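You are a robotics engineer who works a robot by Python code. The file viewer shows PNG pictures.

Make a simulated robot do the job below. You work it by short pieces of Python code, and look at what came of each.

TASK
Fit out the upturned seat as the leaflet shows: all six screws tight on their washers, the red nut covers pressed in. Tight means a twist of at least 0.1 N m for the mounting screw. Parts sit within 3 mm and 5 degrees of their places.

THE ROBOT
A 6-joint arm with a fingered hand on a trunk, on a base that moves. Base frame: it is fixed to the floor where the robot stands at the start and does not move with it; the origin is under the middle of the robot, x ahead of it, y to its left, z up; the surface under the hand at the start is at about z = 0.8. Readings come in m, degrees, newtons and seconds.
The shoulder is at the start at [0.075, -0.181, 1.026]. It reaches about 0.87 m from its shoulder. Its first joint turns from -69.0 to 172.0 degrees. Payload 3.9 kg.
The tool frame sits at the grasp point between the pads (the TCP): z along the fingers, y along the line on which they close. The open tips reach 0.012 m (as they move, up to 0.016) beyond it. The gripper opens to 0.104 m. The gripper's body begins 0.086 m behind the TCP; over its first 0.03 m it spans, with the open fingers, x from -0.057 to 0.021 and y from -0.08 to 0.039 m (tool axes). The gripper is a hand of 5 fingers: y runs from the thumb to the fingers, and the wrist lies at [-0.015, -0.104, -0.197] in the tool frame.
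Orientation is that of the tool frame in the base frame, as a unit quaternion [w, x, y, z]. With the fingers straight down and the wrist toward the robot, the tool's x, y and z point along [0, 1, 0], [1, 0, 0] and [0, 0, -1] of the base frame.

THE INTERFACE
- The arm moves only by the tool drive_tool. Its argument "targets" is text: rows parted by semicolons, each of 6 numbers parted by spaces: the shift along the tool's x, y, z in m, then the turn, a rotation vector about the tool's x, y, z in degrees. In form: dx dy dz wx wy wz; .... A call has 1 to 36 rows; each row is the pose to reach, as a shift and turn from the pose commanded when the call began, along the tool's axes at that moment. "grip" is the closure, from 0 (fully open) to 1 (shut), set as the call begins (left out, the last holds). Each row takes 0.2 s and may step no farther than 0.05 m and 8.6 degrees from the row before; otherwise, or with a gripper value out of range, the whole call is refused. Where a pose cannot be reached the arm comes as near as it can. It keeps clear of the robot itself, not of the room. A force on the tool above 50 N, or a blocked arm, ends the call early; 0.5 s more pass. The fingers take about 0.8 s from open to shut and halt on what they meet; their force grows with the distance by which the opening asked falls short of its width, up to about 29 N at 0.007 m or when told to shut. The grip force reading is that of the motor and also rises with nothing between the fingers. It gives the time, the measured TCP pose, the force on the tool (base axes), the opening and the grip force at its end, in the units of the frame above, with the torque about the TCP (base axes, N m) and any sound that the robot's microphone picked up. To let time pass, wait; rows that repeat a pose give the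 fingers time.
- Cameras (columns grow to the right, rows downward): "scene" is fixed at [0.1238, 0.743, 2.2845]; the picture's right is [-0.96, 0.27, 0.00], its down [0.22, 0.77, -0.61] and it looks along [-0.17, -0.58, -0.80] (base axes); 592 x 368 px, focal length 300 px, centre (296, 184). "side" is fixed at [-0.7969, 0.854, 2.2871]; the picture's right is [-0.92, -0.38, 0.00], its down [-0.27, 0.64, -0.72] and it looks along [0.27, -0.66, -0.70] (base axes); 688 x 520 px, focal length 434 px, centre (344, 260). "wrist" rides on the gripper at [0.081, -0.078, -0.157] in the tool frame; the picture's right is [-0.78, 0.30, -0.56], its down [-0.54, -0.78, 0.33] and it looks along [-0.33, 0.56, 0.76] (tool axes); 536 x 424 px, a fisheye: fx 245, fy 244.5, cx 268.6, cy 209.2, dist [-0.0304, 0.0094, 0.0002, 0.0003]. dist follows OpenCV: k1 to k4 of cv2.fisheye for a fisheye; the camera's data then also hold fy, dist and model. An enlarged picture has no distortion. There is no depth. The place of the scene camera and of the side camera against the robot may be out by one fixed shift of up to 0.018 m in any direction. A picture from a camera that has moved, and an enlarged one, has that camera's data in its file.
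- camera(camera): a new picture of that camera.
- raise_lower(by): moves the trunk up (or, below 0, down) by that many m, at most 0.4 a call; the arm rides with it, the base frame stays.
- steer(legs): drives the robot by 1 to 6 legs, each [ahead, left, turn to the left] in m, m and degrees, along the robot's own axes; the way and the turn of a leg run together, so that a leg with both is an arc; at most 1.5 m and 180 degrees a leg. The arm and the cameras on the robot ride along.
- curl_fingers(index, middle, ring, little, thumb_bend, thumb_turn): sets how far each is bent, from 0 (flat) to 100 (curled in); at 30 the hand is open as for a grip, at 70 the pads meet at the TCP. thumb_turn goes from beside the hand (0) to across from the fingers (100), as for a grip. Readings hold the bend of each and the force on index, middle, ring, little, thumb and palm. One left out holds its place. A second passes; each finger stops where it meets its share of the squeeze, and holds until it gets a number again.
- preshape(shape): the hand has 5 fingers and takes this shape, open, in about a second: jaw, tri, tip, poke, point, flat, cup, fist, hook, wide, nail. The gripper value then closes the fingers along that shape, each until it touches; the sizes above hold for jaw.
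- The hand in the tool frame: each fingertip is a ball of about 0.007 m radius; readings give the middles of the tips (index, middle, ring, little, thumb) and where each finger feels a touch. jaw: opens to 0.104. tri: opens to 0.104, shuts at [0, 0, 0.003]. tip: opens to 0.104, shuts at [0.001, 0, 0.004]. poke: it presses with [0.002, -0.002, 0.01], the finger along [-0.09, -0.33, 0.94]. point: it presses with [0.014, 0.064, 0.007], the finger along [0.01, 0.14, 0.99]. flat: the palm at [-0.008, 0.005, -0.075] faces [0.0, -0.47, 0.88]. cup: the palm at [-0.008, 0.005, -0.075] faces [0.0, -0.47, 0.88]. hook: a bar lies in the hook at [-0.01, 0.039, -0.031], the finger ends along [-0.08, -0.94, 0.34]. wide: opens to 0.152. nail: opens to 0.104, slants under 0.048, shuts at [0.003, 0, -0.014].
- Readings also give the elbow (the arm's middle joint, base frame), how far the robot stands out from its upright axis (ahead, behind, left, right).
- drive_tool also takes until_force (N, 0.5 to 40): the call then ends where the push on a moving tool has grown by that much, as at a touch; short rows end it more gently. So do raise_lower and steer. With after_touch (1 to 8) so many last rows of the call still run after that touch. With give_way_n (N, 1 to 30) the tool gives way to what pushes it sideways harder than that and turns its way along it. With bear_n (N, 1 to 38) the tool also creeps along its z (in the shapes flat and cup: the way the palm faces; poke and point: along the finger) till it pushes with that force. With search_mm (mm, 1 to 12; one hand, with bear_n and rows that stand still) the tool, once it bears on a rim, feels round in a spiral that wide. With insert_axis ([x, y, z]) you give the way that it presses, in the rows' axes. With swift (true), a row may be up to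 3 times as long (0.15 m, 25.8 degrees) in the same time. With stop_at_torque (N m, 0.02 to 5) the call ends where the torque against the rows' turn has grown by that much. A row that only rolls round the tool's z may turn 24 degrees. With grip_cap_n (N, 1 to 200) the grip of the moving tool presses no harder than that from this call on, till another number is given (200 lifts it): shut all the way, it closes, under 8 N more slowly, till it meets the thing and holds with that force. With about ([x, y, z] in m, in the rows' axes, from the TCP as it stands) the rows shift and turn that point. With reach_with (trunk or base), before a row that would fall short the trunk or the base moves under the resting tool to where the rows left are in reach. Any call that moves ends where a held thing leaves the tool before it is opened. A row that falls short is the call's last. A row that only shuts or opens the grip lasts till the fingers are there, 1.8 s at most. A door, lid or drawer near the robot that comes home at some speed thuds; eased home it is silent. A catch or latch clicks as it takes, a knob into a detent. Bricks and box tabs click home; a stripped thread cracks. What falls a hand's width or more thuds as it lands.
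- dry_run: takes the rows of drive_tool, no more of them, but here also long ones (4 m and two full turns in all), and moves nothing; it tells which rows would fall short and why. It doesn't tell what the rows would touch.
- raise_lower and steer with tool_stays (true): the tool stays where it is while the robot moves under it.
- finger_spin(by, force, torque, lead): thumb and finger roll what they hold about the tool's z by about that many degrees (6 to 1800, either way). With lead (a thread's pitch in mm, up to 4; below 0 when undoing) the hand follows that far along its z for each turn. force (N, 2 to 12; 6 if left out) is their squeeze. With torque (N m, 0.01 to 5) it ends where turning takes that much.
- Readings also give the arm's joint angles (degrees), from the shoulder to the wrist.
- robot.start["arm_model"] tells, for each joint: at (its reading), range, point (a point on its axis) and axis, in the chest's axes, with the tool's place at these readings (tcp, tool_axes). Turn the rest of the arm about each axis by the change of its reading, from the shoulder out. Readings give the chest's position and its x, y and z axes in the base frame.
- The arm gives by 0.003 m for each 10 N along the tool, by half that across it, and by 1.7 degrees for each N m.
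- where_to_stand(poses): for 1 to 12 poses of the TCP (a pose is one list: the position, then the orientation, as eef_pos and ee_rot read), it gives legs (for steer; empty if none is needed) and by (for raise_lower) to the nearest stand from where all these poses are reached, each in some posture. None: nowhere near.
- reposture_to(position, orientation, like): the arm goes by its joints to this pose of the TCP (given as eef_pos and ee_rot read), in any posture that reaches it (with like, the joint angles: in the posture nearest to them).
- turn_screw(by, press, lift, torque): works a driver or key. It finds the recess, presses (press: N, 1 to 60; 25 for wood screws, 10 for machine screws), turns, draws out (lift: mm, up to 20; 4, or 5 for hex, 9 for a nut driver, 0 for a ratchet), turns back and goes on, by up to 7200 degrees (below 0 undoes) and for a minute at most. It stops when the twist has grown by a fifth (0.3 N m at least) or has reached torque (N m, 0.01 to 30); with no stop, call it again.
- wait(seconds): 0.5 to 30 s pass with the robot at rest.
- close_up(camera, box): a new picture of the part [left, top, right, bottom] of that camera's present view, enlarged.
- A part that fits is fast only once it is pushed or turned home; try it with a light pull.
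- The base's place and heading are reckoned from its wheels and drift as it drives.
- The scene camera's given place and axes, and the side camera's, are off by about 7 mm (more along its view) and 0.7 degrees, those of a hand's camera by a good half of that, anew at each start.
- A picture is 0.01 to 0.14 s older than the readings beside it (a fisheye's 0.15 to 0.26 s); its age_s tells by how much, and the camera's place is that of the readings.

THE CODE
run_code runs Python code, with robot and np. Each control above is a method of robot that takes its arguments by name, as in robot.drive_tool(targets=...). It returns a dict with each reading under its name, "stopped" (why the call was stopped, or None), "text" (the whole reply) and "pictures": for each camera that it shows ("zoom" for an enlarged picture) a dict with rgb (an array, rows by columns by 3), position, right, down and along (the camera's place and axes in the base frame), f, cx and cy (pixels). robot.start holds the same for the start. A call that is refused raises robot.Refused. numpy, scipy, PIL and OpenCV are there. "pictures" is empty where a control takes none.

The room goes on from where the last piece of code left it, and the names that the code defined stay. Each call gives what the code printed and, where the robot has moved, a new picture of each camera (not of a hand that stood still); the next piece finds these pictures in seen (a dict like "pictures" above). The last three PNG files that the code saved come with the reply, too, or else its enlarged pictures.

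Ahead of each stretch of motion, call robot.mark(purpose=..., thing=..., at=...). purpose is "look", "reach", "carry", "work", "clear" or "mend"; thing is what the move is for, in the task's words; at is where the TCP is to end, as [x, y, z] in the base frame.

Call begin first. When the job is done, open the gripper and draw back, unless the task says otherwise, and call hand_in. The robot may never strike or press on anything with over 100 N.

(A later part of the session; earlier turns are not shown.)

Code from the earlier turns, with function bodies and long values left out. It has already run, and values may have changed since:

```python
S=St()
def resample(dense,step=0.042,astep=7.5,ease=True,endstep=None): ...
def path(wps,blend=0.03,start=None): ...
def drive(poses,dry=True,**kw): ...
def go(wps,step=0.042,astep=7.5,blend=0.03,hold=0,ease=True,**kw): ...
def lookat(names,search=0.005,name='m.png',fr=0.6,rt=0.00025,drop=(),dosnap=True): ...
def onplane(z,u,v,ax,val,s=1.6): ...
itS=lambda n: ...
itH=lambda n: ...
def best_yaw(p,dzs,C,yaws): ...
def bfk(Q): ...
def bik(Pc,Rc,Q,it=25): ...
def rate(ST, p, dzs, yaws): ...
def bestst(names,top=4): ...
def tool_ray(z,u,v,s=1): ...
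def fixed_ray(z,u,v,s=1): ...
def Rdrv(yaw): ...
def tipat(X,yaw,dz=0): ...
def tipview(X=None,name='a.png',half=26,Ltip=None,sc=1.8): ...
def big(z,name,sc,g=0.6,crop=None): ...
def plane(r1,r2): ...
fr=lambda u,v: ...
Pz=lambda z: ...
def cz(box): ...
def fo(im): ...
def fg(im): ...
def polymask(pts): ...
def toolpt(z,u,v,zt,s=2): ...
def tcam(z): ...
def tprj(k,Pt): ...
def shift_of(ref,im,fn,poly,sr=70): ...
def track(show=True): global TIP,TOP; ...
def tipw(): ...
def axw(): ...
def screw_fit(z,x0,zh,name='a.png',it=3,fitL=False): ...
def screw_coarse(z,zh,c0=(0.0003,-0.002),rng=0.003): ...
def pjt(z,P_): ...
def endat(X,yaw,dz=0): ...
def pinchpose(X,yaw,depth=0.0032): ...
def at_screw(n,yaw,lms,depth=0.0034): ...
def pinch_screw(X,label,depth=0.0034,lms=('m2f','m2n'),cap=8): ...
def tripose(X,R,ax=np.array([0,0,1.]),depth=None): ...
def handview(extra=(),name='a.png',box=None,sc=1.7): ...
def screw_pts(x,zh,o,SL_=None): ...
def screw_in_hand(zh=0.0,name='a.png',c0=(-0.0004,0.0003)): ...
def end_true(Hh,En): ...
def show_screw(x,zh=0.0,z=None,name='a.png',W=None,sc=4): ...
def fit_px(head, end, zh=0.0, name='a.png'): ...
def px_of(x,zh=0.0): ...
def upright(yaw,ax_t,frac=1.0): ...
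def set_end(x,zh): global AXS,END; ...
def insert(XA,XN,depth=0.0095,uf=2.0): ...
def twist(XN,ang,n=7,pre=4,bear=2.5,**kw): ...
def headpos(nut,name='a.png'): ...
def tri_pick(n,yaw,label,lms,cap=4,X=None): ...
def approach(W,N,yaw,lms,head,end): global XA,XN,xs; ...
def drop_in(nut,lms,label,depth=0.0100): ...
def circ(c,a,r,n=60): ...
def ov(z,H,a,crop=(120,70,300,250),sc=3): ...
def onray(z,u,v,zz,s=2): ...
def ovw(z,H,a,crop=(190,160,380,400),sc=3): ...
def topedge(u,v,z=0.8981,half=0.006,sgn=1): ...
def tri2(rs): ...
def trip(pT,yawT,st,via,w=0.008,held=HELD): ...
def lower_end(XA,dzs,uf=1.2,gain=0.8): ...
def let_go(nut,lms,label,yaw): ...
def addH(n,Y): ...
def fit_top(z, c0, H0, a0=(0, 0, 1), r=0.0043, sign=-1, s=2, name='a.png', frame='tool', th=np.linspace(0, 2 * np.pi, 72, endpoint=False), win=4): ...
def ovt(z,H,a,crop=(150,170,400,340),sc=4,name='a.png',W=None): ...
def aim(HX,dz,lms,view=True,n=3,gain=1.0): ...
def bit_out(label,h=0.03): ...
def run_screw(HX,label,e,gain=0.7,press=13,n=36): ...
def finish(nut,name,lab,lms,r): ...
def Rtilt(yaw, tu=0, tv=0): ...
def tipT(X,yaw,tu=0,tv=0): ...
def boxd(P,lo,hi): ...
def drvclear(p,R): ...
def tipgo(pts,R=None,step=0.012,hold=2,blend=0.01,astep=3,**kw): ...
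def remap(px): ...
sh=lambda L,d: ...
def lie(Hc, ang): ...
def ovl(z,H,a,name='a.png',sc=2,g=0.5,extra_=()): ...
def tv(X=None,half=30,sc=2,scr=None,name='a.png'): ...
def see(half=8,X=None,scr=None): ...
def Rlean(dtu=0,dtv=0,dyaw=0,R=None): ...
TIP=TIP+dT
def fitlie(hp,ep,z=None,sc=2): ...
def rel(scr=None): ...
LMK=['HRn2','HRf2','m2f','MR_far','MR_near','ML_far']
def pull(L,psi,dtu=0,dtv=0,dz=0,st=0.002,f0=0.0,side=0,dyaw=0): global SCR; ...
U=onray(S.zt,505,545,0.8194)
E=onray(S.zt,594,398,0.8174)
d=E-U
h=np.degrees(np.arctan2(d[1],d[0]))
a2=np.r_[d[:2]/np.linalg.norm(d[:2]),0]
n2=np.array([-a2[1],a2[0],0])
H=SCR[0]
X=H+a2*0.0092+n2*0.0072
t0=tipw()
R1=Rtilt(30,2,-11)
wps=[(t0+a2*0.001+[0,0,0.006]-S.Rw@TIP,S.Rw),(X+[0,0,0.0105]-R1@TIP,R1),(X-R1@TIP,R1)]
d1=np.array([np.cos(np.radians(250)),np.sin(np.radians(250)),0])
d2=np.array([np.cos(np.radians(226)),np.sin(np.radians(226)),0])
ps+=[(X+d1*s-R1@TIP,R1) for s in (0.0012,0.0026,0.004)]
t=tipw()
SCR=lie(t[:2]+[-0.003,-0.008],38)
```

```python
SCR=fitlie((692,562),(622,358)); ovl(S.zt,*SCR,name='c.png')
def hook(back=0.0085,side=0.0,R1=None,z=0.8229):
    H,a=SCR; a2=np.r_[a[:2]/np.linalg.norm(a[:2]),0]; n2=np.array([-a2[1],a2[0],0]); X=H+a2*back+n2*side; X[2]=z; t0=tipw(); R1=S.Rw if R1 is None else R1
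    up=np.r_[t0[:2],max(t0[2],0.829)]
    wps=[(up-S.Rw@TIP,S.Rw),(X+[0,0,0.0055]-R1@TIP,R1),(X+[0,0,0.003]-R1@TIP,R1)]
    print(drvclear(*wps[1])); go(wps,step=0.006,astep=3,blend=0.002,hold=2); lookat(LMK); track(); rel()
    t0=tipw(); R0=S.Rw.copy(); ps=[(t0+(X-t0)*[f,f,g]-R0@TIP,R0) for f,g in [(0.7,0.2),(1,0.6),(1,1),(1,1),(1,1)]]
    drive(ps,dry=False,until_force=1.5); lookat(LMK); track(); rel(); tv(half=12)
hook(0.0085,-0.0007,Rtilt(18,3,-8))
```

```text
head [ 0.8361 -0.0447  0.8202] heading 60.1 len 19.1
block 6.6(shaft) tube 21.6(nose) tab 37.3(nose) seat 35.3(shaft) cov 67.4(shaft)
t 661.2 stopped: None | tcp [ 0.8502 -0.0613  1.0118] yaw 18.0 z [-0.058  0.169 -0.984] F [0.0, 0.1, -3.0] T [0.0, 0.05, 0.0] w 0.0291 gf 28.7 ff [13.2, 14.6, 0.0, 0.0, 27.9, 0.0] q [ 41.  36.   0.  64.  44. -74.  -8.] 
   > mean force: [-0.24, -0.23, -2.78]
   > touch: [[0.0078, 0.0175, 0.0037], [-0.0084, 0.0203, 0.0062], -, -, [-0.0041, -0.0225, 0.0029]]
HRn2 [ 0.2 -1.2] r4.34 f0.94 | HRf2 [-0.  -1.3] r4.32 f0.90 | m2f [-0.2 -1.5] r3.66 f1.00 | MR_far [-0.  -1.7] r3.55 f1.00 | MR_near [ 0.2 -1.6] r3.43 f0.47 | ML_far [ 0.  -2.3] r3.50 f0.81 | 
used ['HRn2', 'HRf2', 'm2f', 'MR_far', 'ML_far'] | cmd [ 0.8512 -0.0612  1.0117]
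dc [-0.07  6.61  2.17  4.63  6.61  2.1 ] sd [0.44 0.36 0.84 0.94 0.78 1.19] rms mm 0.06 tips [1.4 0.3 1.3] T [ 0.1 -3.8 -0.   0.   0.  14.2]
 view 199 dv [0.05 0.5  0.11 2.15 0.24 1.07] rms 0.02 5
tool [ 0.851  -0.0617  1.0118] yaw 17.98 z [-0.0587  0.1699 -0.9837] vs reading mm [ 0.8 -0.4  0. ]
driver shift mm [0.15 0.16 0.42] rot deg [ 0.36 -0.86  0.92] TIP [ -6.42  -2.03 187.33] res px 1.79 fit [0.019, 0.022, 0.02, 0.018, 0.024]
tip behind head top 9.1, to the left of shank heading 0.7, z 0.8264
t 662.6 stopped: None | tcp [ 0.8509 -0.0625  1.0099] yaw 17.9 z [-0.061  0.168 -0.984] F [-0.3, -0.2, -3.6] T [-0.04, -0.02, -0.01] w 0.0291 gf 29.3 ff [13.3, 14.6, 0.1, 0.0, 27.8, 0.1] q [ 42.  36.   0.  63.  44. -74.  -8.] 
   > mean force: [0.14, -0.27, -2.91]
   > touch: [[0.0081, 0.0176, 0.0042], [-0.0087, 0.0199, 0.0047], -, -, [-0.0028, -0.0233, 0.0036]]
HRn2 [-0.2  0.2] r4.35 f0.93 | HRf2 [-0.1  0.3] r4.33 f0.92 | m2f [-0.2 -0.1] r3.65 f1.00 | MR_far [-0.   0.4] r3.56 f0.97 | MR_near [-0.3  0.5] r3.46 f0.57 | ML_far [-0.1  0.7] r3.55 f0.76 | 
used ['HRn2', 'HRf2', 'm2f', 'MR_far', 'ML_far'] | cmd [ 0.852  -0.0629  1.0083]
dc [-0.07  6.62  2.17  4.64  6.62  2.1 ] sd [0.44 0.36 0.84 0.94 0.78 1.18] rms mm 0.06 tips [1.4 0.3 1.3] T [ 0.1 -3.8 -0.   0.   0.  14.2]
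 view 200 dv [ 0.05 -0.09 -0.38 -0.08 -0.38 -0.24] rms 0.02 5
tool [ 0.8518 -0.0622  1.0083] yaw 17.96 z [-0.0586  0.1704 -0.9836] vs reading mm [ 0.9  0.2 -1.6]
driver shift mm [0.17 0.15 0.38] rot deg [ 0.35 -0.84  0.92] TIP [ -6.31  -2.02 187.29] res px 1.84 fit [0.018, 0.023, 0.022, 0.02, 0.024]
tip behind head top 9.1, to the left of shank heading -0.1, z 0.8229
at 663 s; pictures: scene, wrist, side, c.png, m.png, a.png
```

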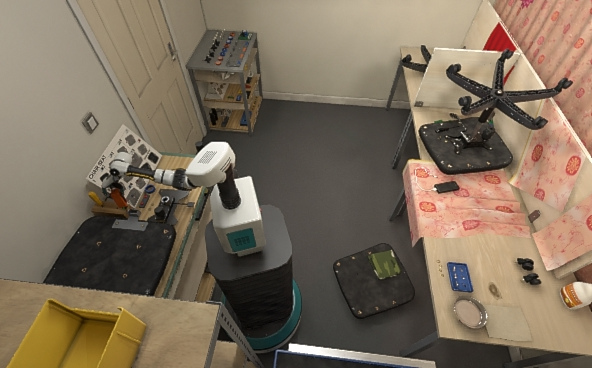

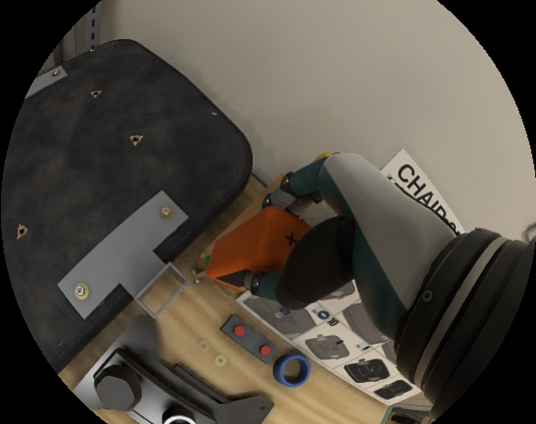

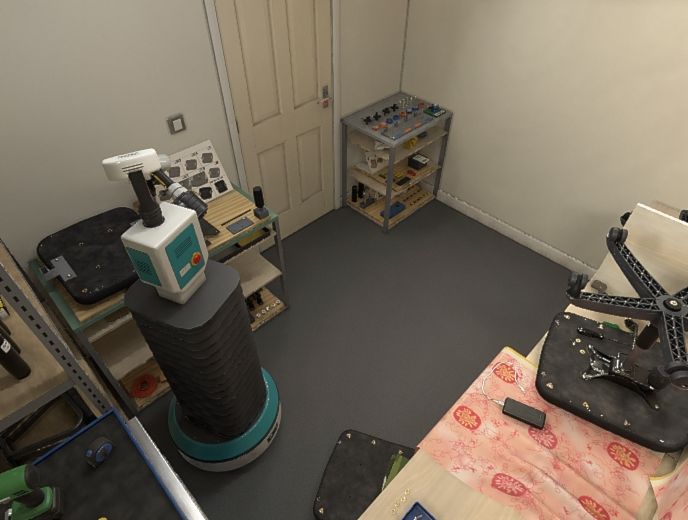

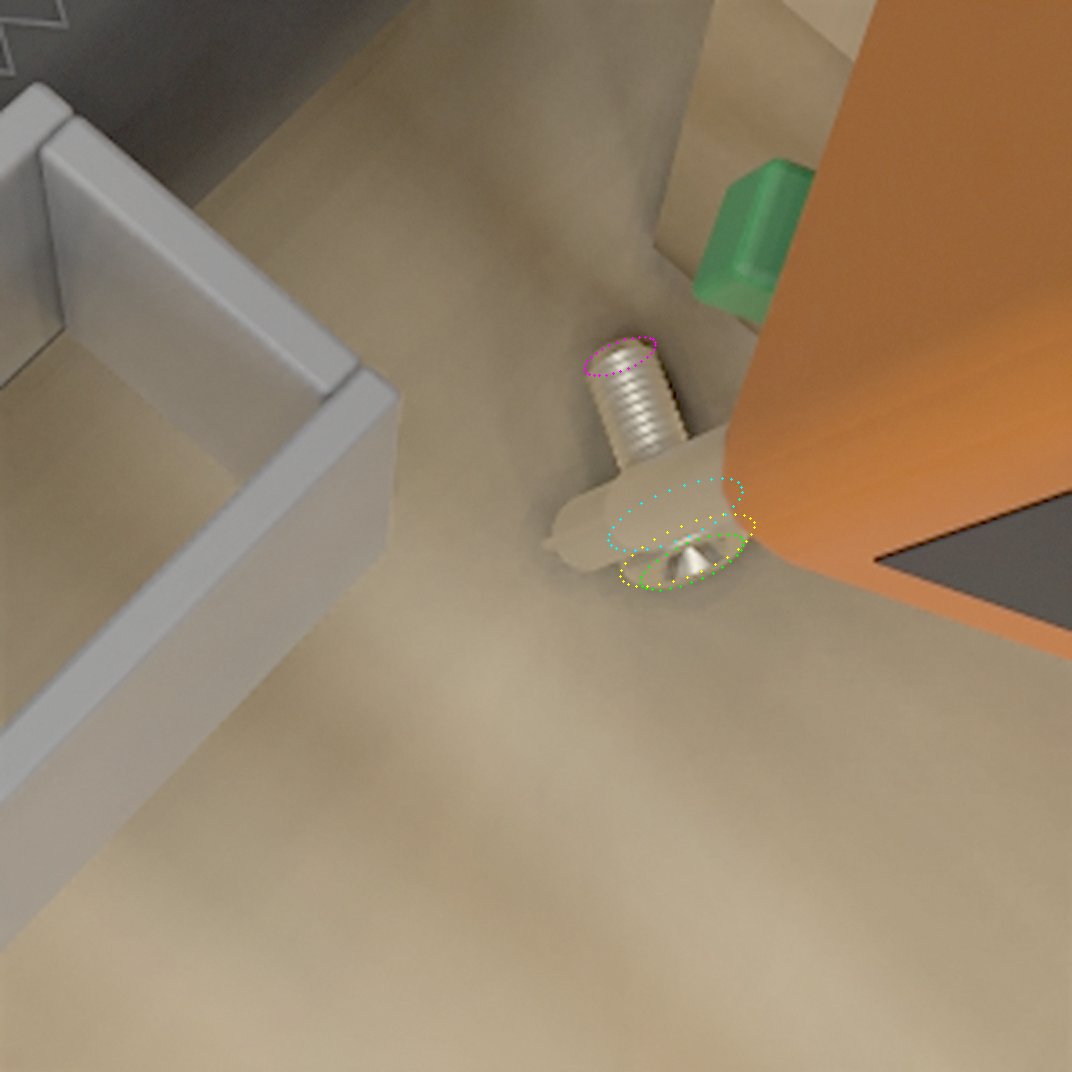

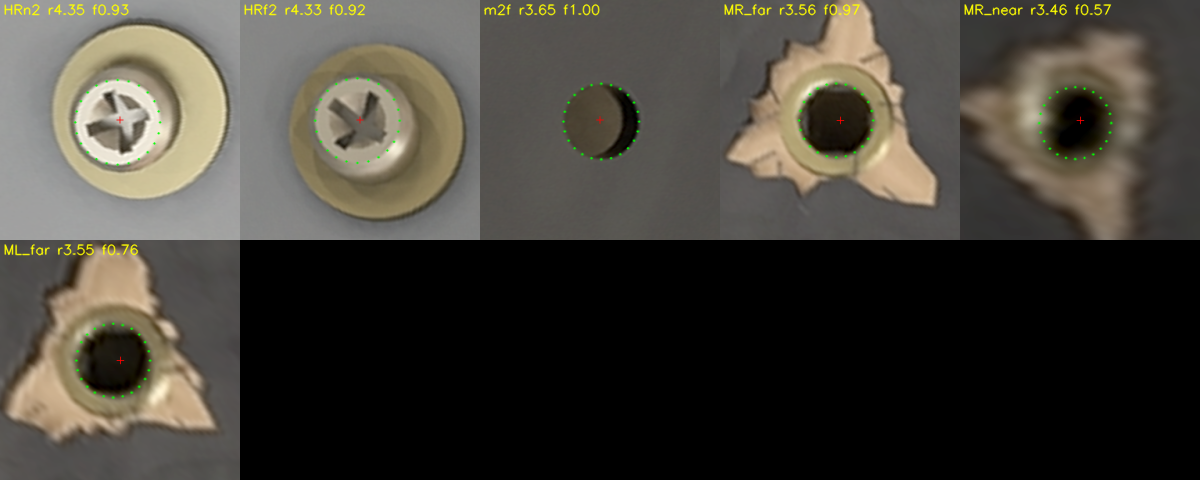

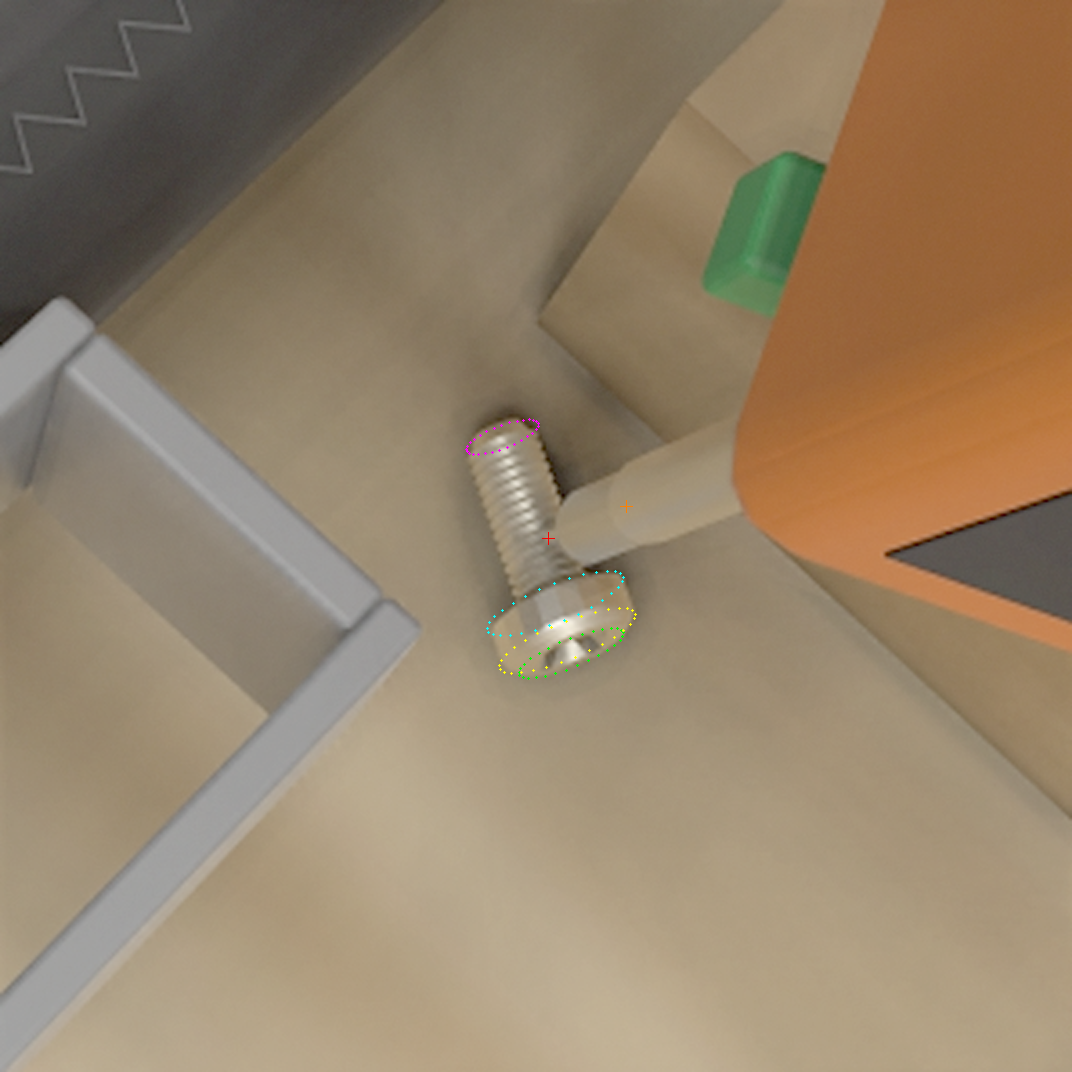

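```python
pull(0.022,238,side=-0.0009,st=0.0025)
```

```text
block 17.1(shaft) tube 16.8(bar) tab 42.1(bar) seat 54.4(shaft) cov 48.1(shaft)
t 665.2 stopped: None | tcp [ 0.8397 -0.0813  1.0087] yaw 17.9 z [-0.061  0.168 -0.984] F [0.6, 0.0, -2.5] T [0.0, -0.03, 0.01] w 0.0292 gf 29.2 ff [13.7, 14.0, 0.1, 0.0, 27.7, 0.1] q [ 38.  39.   0.  66.  47. -74.  -8.] 
   > mean force: [-0.64, 0.0, -3.13]
   > touch: [[0.0084, 0.0188, 0.0042], [-0.0091, 0.0209, 0.0052], -, -, [-0.0022, -0.0224, 0.0028]]
HRn2 [-1.3  1.2] r4.34 f0.94 | HRf2 [-1.3  1.3] r4.33 f0.92 | m2f [-1.   1.4] r3.64 f1.00 | MR_far [-1.4  1.5] r3.56 f0.97 | MR_near [-1.5  1.3] r3.28 f0.53 | ML_far [-1.6  1.9] r3.53 f0.67 | 
used ['HRn2', 'HRf2', 'm2f', 'MR_far', 'ML_far'] | cmd [ 0.8409 -0.0814  1.0083]
dc [-0.07  6.63  2.16  4.62  6.64  2.11] sd [0.44 0.36 0.84 0.94 0.78 1.18] rms mm 0.06 tips [1.5 0.3 1.3] T [ 0.2 -3.8 -0.  -0.   0.  14.1]
 view 201 dv [ 0.73 -0.64  0.04 -1.73 -1.37 -1.59] rms 0.01 5
tool [ 0.8409 -0.0817  1.0083] yaw 17.96 z [-0.0582  0.1703 -0.9837] vs reading mm [ 1.2 -0.3 -0.4]
driver shift mm [0.53 0.15 0.35] rot deg [ 0.36 -0.78  1.6 ] TIP [ -5.75  -2.09 187.27] res px 2.31 fit [0.019, 0.018, 0.028, 0.028, 0.025]
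tip [ 0.8297 -0.0558  0.823 ] [-0.056  0.15  -0.987] block 17.2(shaft) tube 16.6(bar) tab 42.0(bar) seat 54.2(shaft) cov 48.3(shaft)
at 665 s; pictures: scene, wrist, side, m.png, a.png
```

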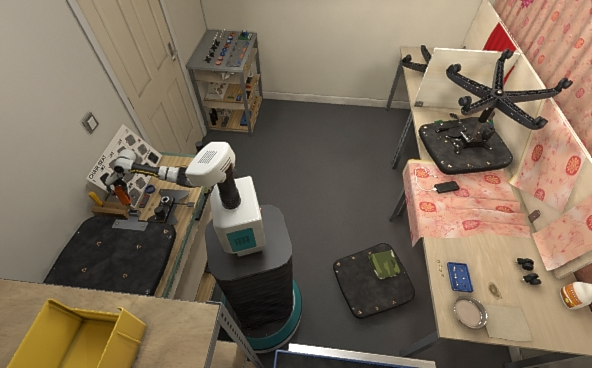

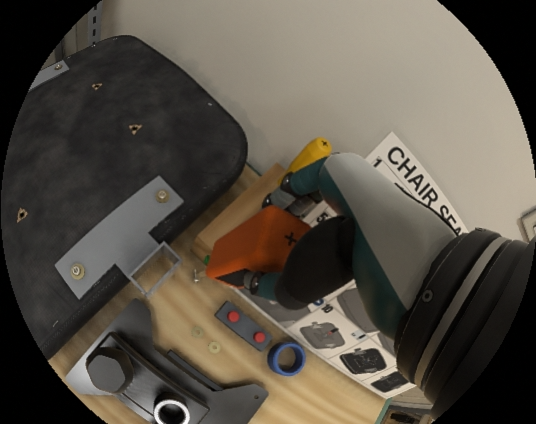

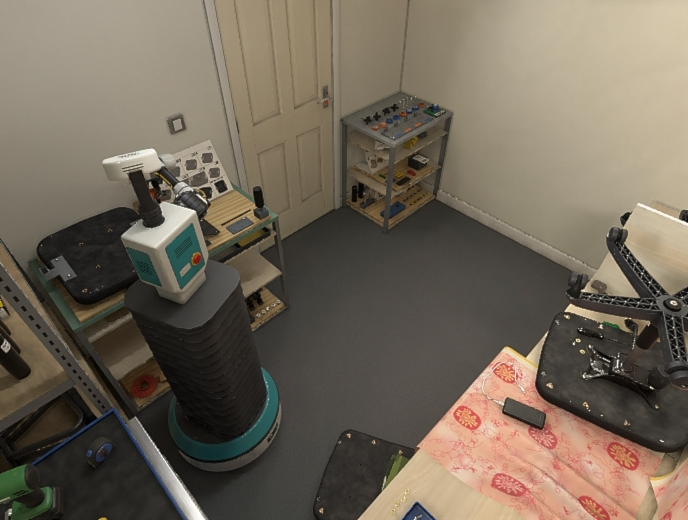

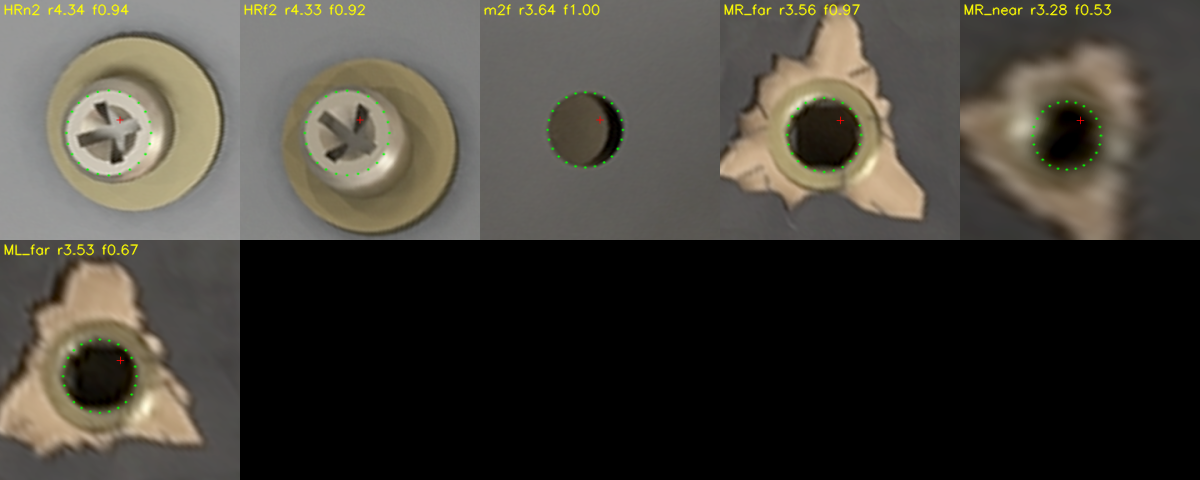

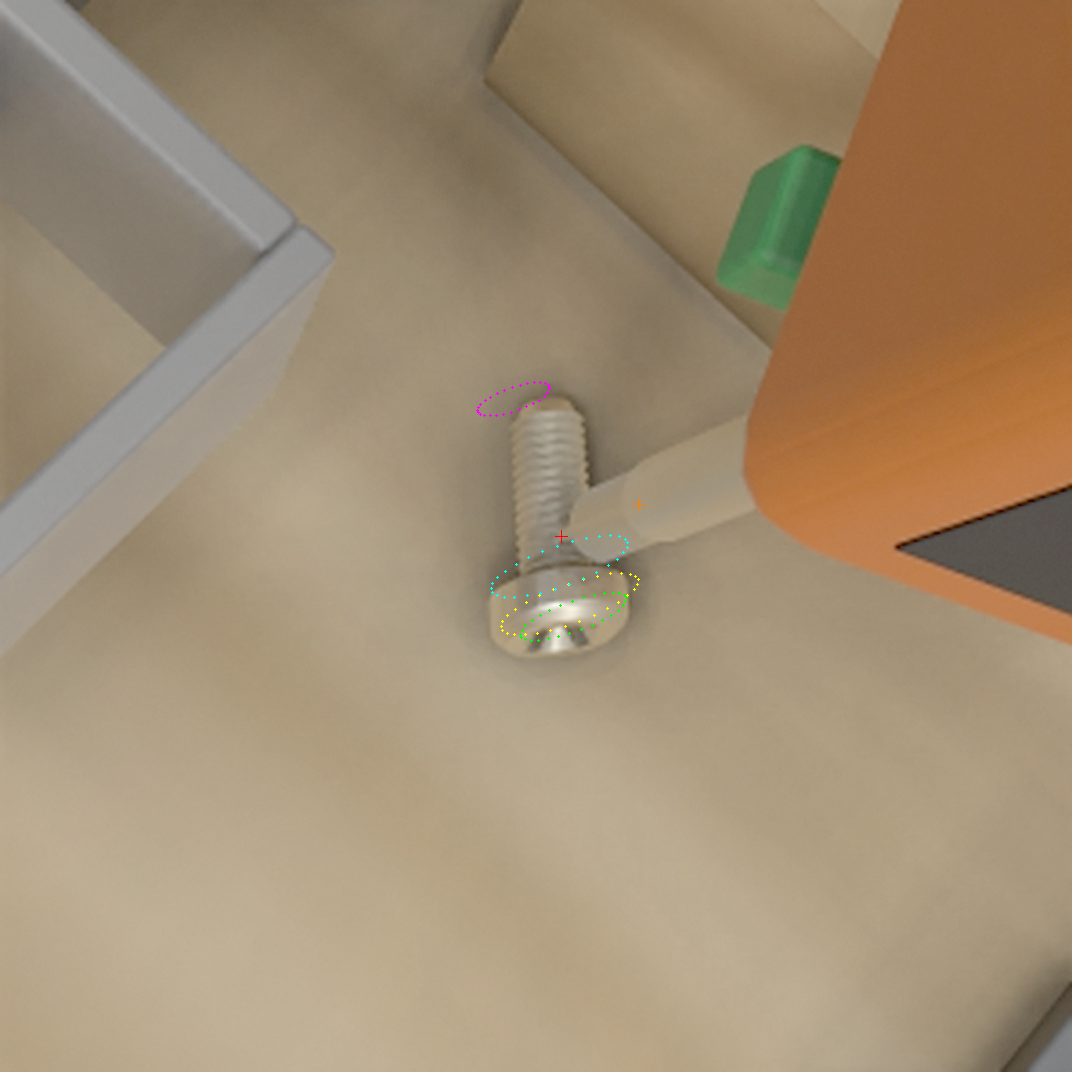

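```python
SCR=fitlie((560,638),(548,412)); rel(); h=np.degrees(np.arctan2(SCR[1][1],SCR[1][0]))
pull(0.022,180+h-4,side=-0.0008,st=0.0025)
```

```text
head [ 0.8245 -0.0615  0.8202] heading 46.5 len 19.2
tip behind head top 7.7, to the left of shank heading 0.1, z 0.8230
block 32.6(nose) tube 24.3(bar) tab 51.0(bar) seat 68.8(bar) cov 33.0(shaft)
t 667.8 stopped: None | tcp [ 0.8237 -0.0966  1.0102] yaw 17.9 z [-0.061  0.168 -0.984] F [0.2, 0.2, -3.0] T [-0.02, -0.01, -0.01] w 0.0292 gf 29.2 ff [13.4, 14.8, 0.0, 0.0, 28.2, 0.0] q [ 33.  43.   0.  72.  51. -73.  -5.] 
   > mean force: [0.13, 0.14, -3.45]
   > touch: [[0.0083, 0.0177, 0.0044], [-0.0091, 0.0199, 0.005], -, -, [-0.0028, -0.0226, 0.0031]]
HRn2 [-0.8 -1.4] r4.33 f0.93 | HRf2 [-0.8 -1.4] r4.32 f0.89 | m2f [-1.  -1.2] r3.64 f1.00 | MR_far [-0.8 -1.5] r3.54 f0.99 | MR_near [-0.7 -1.4] r3.35 f0.53 | ML_far [-0.6 -1.7] r3.49 f0.62 | 
used ['HRn2', 'HRf2', 'm2f', 'MR_far', 'ML_far'] | cmd [ 0.8252 -0.0971  1.0083]
dc [-0.06  6.62  2.21  4.57  6.65  2.17] sd [0.44 0.36 0.84 0.94 0.78 1.18] rms mm 0.06 tips [1.5 0.3 1.3] T [ 0.3 -3.8 -0.  -0.   0.  14.2]
 view 202 dv [1.11 1.1  0.22 0.36 0.97 0.83] rms 0.04 5
tool [ 0.825  -0.0964  1.0087] yaw 17.97 z [-0.0594  0.1711 -0.9835] vs reading mm [ 1.2  0.1 -1.4]
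driver shift mm [0.13 0.14 0.35] rot deg [ 0.43 -0.72  0.68] TIP [ -5.98  -2.25 187.28] res px 1.49 fit [0.021, 0.015, 0.017, 0.016, 0.025]
tip [ 0.8135 -0.0706  0.8235] [-0.058  0.151 -0.987] block 33.1(nose) tube 23.8(bar) tab 50.9(bar) seat 68.6(bar) cov 33.7(shaft)
at 668 s; pictures: scene, wrist, side, m.png, a.png
```

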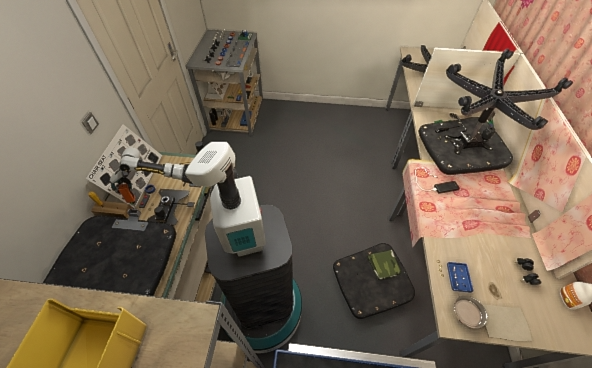

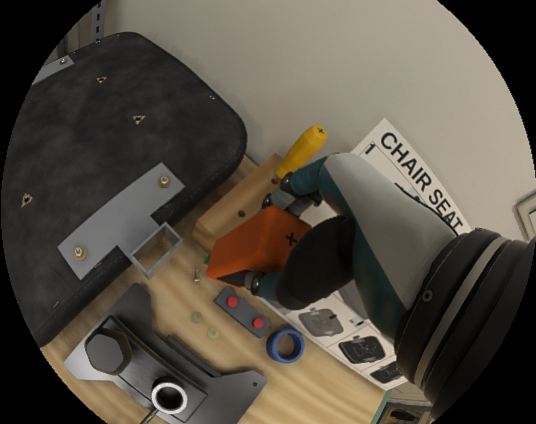

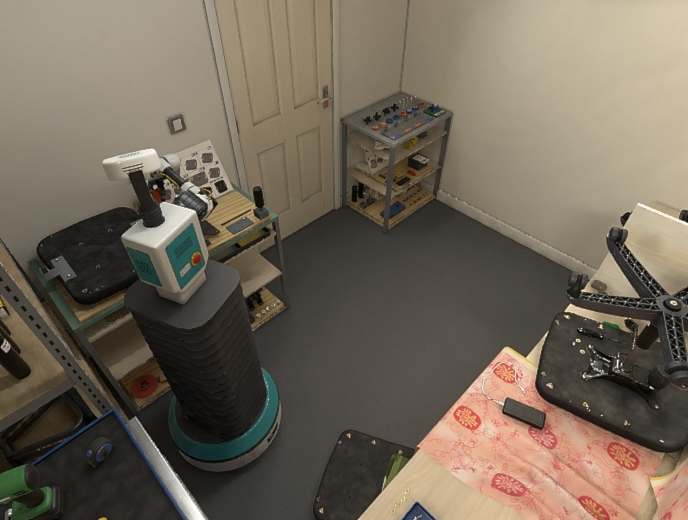

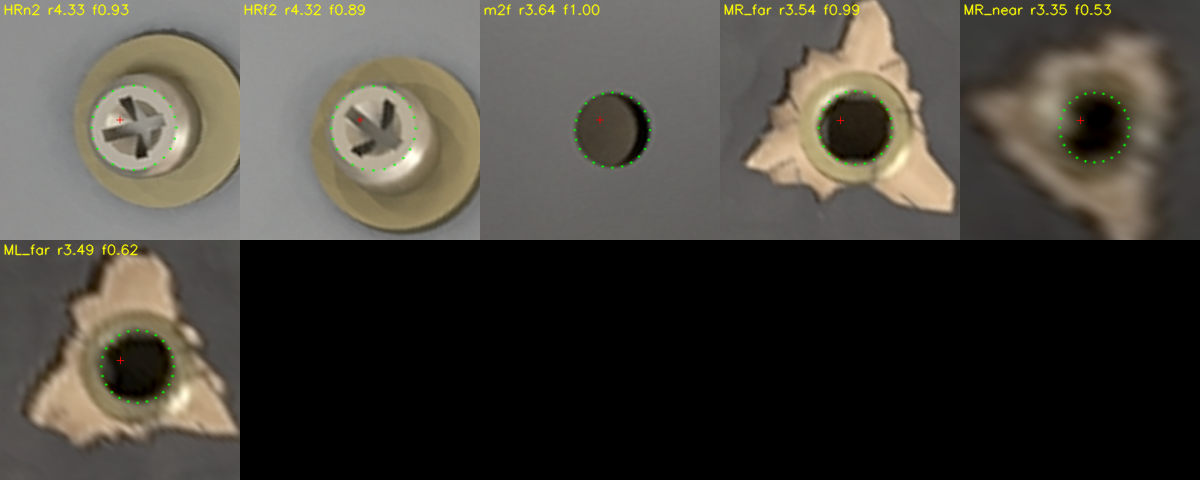

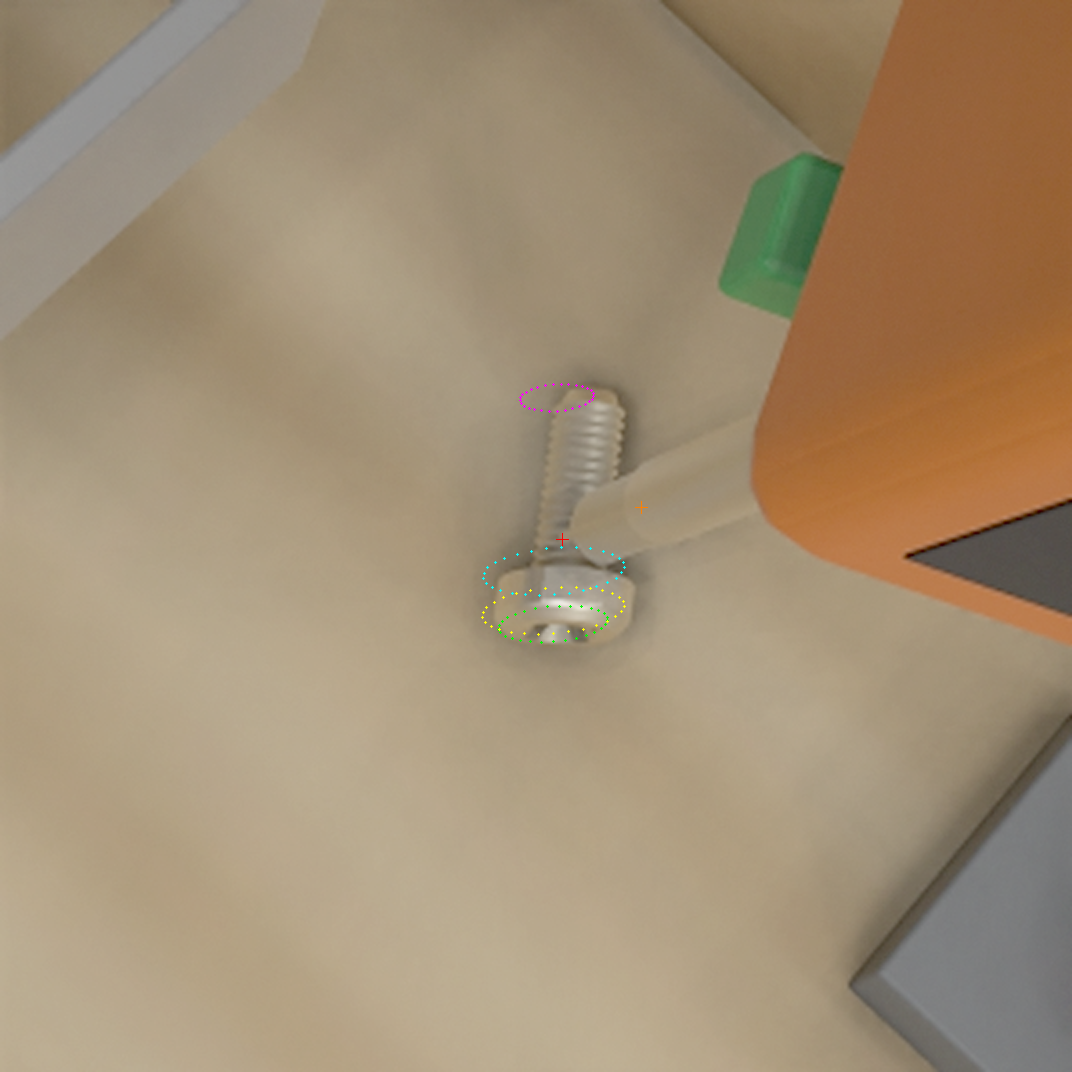

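```python
SCR=fitlie((560,630),(589,403)); rel(); h=np.degrees(np.arctan2(SCR[1][1],SCR[1][0]))
pull(0.025,180+h-7,side=-0.0016,dz=-0.0007,st=0.0025)
```

```text
head [ 0.8089 -0.0756  0.8202] heading 36.5 len 19.4
tip behind head top 6.6, to the left of shank heading 1.3, z 0.8235
block 49.9(nose) tube 37.4(bar) tab 62.4(bar) seat 80.6(bar) cov 20.7(shaft)
t 670.6 stopped: None | tcp [ 0.8029 -0.1105  1.0095] yaw 17.9 z [-0.061  0.168 -0.984] F [-0.5, 0.0, -3.2] T [-0.01, -0.03, -0.03] w 0.0296 gf 28.7 ff [13.7, 14.3, 0.0, 0.0, 28.1, 0.0] q [ 26.  48.   0.  78.  56. -72.  -2.] 
   > mean force: [0.07, 0.12, -3.79]
   > touch: [[0.0082, 0.0182, 0.0036], [-0.0085, 0.0202, 0.0062], -, -, [-0.0028, -0.0231, 0.0028]]
HRn2 [0.8 1.2] r4.33 f0.93 | HRf2 [1.  0.9] r4.34 f0.85 | m2f [0.6 0.9] r3.64 f1.00 | MR_far [1.2 1.4] r3.55 f0.96 | MR_near [1.1 1.6] r3.47 f0.47 | ML_far [1.5 1.8] r3.54 f0.68 | 
used ['HRn2', 'HRf2', 'm2f', 'MR_far', 'ML_far'] | cmd [ 0.804  -0.1101  1.008 ]
dc [-0.06  6.62  2.18  4.58  6.63  2.13] sd [0.44 0.36 0.84 0.93 0.78 1.18] rms mm 0.06 tips [1.5 0.3 1.3] T [ 0.2 -3.8 -0.  -0.   0.  14.2]
 view 203 dv [-0.78 -0.51 -0.34 -1.24 -0.37  0.66] rms 0.04 5
tool [ 0.8045 -0.1114  1.0071] yaw 17.97 z [-0.0587  0.1701 -0.9837] vs reading mm [ 1.6 -0.8 -2.3]
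driver shift mm [0.41 0.13 0.35] rot deg [ 0.41 -0.82  1.21] TIP [ -6.01  -2.25 187.27] res px 2.24 fit [0.022, 0.02, 0.023, 0.026, 0.022]
tip [ 0.7932 -0.0859  0.8219] [-0.057  0.149 -0.987] block 49.1(nose) tube 38.7(bar) tab 63.1(bar) seat 81.4(bar) cov 19.0(shaft)
at 671 s; pictures: scene, wrist, side, m.png, a.png
```

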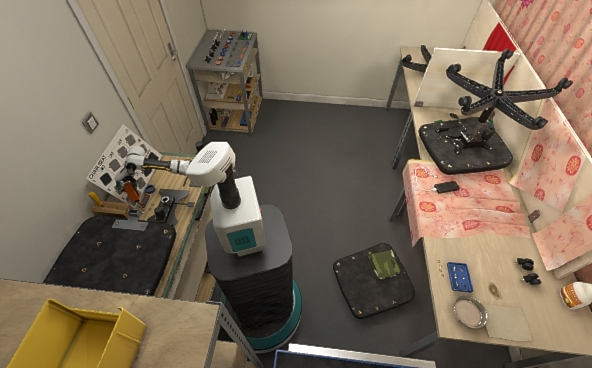

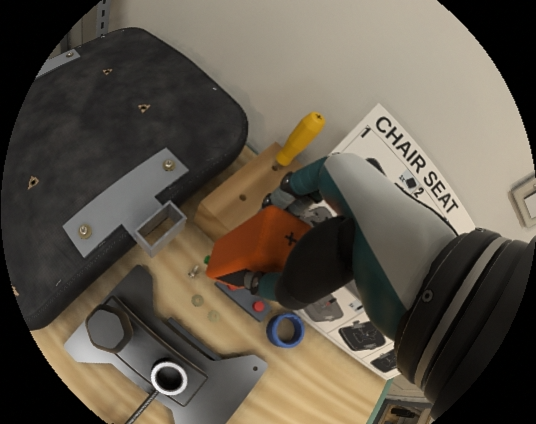

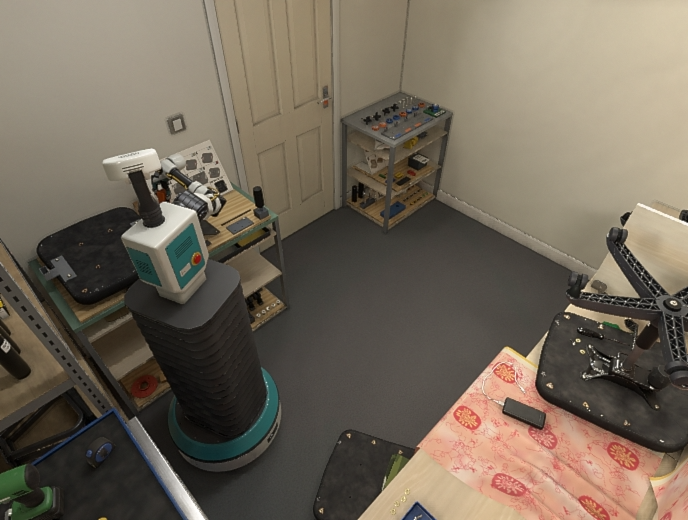

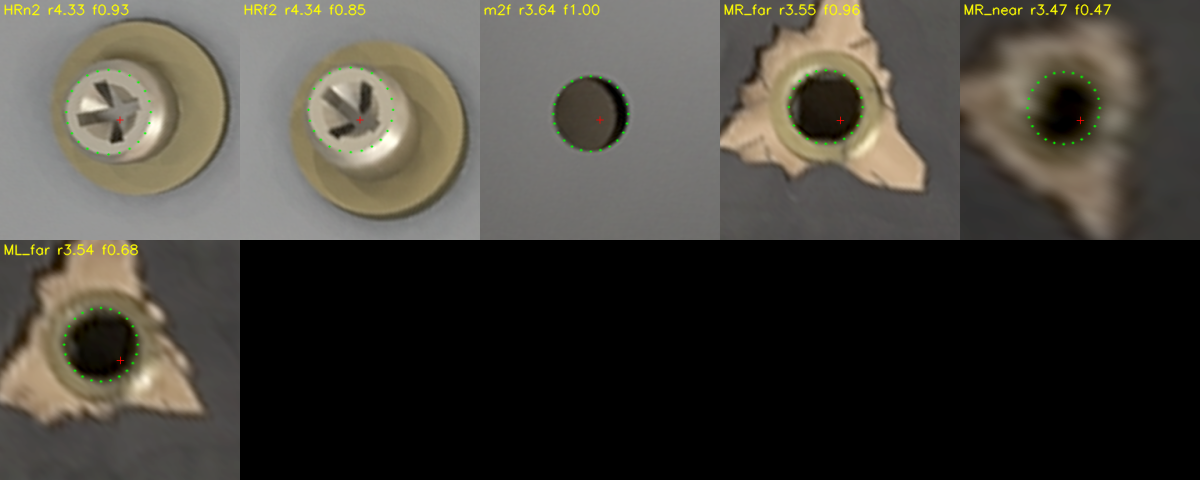

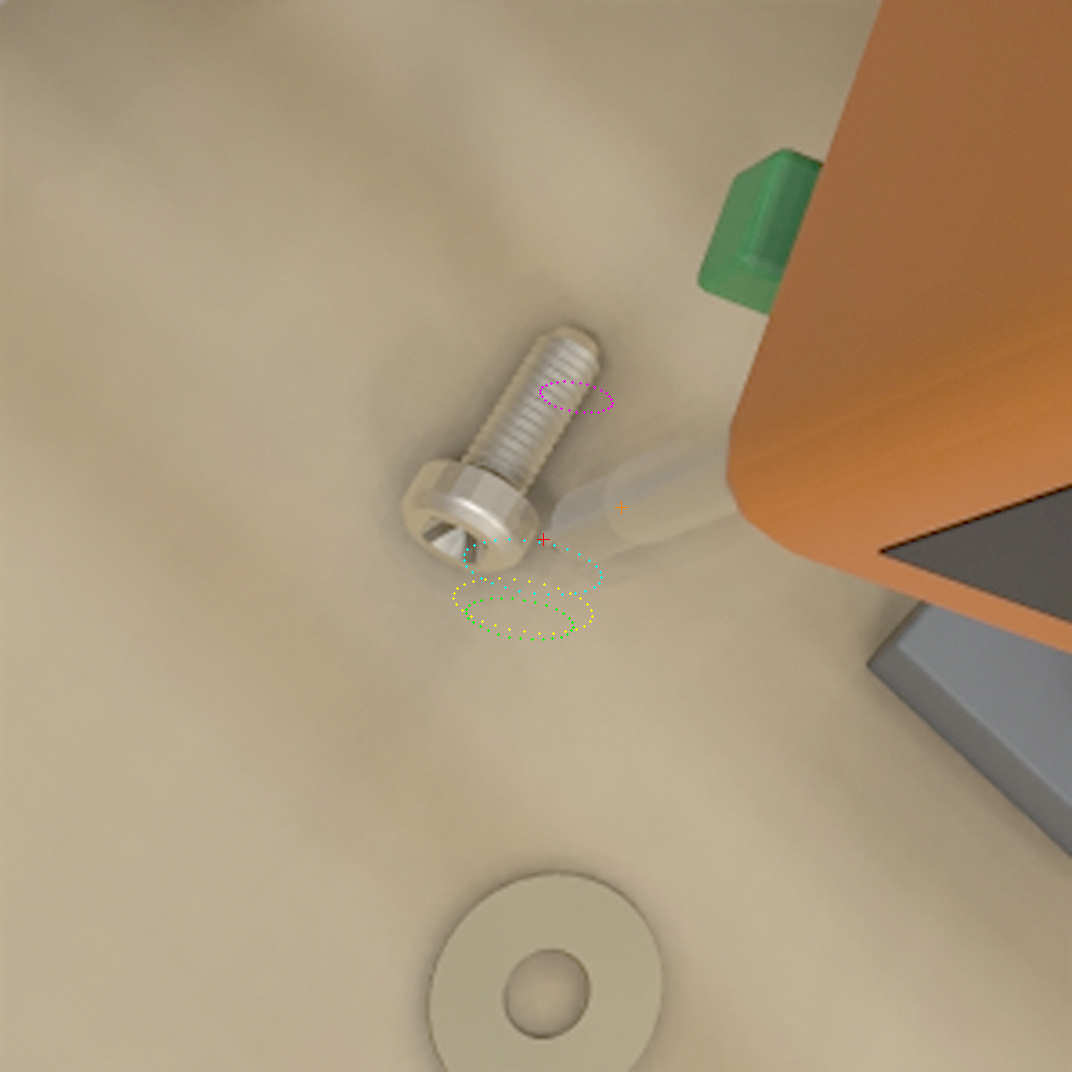

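```python
SCR=fitlie((453,542),(569,346)); hook(0.0085,0.0009,None)
```

```text
head [ 0.7887 -0.0806  0.8202] heading 14.1 len 19.2
block 49.3(nose) tube 30.9(bar) tab 59.2(bar) seat 75.0(shaft) cov 27.5(shaft)
t 672.1 stopped: None | tcp [ 0.8055 -0.1023  1.0124] yaw 17.9 z [-0.061  0.168 -0.984] F [0.1, 0.0, -3.6] T [0.01, 0.0, -0.04] w 0.0296 gf 28.8 ff [13.8, 14.3, 0.0, 0.0, 28.1, 0.0] q [ 28.  47.   0.  78.  55. -73.  -2.] 
   > mean force: [0.24, 0.54, -3.1]
   > touch: [[0.0078, 0.0173, 0.0039], [-0.0086, 0.0192, 0.0055], -, -, [-0.0025, -0.0229, 0.0027]]
HRn2 [-1.4  0.5] r4.33 f0.93 | HRf2 [-1.4  0.5] r4.33 f0.83 | m2f [-1.2  0.4] r3.64 f1.00 | MR_far [-1.5  0.6] r3.55 f0.93 | MR_near [-1.4  0.8] r3.48 f0.40 | ML_far [-1.7  0.7] r3.51 f0.65 | 
used ['HRn2', 'HRf2', 'm2f', 'MR_far', 'ML_far'] | cmd [ 0.808  -0.1032  1.0112]
dc [-0.06  6.62  2.2   4.55  6.66  2.17] sd [0.44 0.36 0.84 0.93 0.78 1.18] rms mm 0.06 tips [1.5 0.3 1.3] T [ 0.3 -3.9 -0.   0.   0.  14.2]
 view 204 dv [ 0.83 -0.14 -0.13 -0.7  -1.49 -1.11] rms 0.02 5
tool [ 0.8069 -0.1026  1.0121] yaw 17.96 z [-0.0592  0.1702 -0.9836] vs reading mm [ 1.3 -0.3 -0.3]
driver shift mm [0.38 0.16 0.44] rot deg [ 0.43 -0.88  1.2 ] TIP [ -6.22  -2.28 187.35] res px 2.22 fit [0.019, 0.027, 0.026, 0.02, 0.022]
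tip behind head top 7.5, to the left of shank heading 1.6, z 0.8267
t 673.3 stopped: None | tcp [ 0.8081 -0.1022  1.0079] yaw 18.1 z [-0.057  0.168 -0.984] F [-0.2, -0.5, -4.0] T [-0.01, -0.01, 0.02] w 0.0296 gf 28.5 ff [13.8, 14.3, 0.0, 0.0, 27.9, 0.0] q [ 28.  46.   0.  77.  54. -72.  -2.] 
   > mean force: [0.15, 0.15, -3.11]
   > touch: [[0.008, 0.0182, 0.0034], [-0.0082, 0.0194, 0.0044], -, -, [-0.0023, -0.023, 0.003]]
HRn2 [-0.1  0.2] r4.35 f0.93 | HRf2 [0.3 0.3] r4.34 f0.85 | m2f [ 0.1 -0.7] r3.65 f1.00 | MR_far [0.2 0.6] r3.55 f0.94 | MR_near [-0.5  0.3] r3.42 f0.32 | ML_far [0.1 0.8] r3.55 f0.72 | 
used ['HRn2', 'HRf2', 'm2f', 'MR_far', 'ML_far'] | cmd [ 0.8081 -0.1031  1.0083]
dc [-0.06  6.62  2.21  4.53  6.66  2.18] sd [0.44 0.36 0.83 0.93 0.78 1.18] rms mm 0.06 tips [1.5 0.3 1.3] T [ 0.3 -3.8 -0.   0.   0.  14.2]
 view 205 dv [ 0.05 -0.04 -0.9   0.82  0.08 -0.72] rms 0.04 5
tool [ 0.8088 -0.1027  1.0078] yaw 17.99 z [-0.0603  0.1707 -0.9835] vs reading mm [ 0.7 -0.5 -0. ]
driver shift mm [0.42 0.12 0.35] rot deg [ 0.42 -0.85  1.23] TIP [ -6.08  -2.29 187.27] res px 2.2 fit [0.021, 0.028, 0.023, 0.022, 0.024]
tip behind head top 9.1, to the left of shank heading 1.3, z 0.8226
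at 673 s; pictures: scene, wrist, side, m.png, a.png
```

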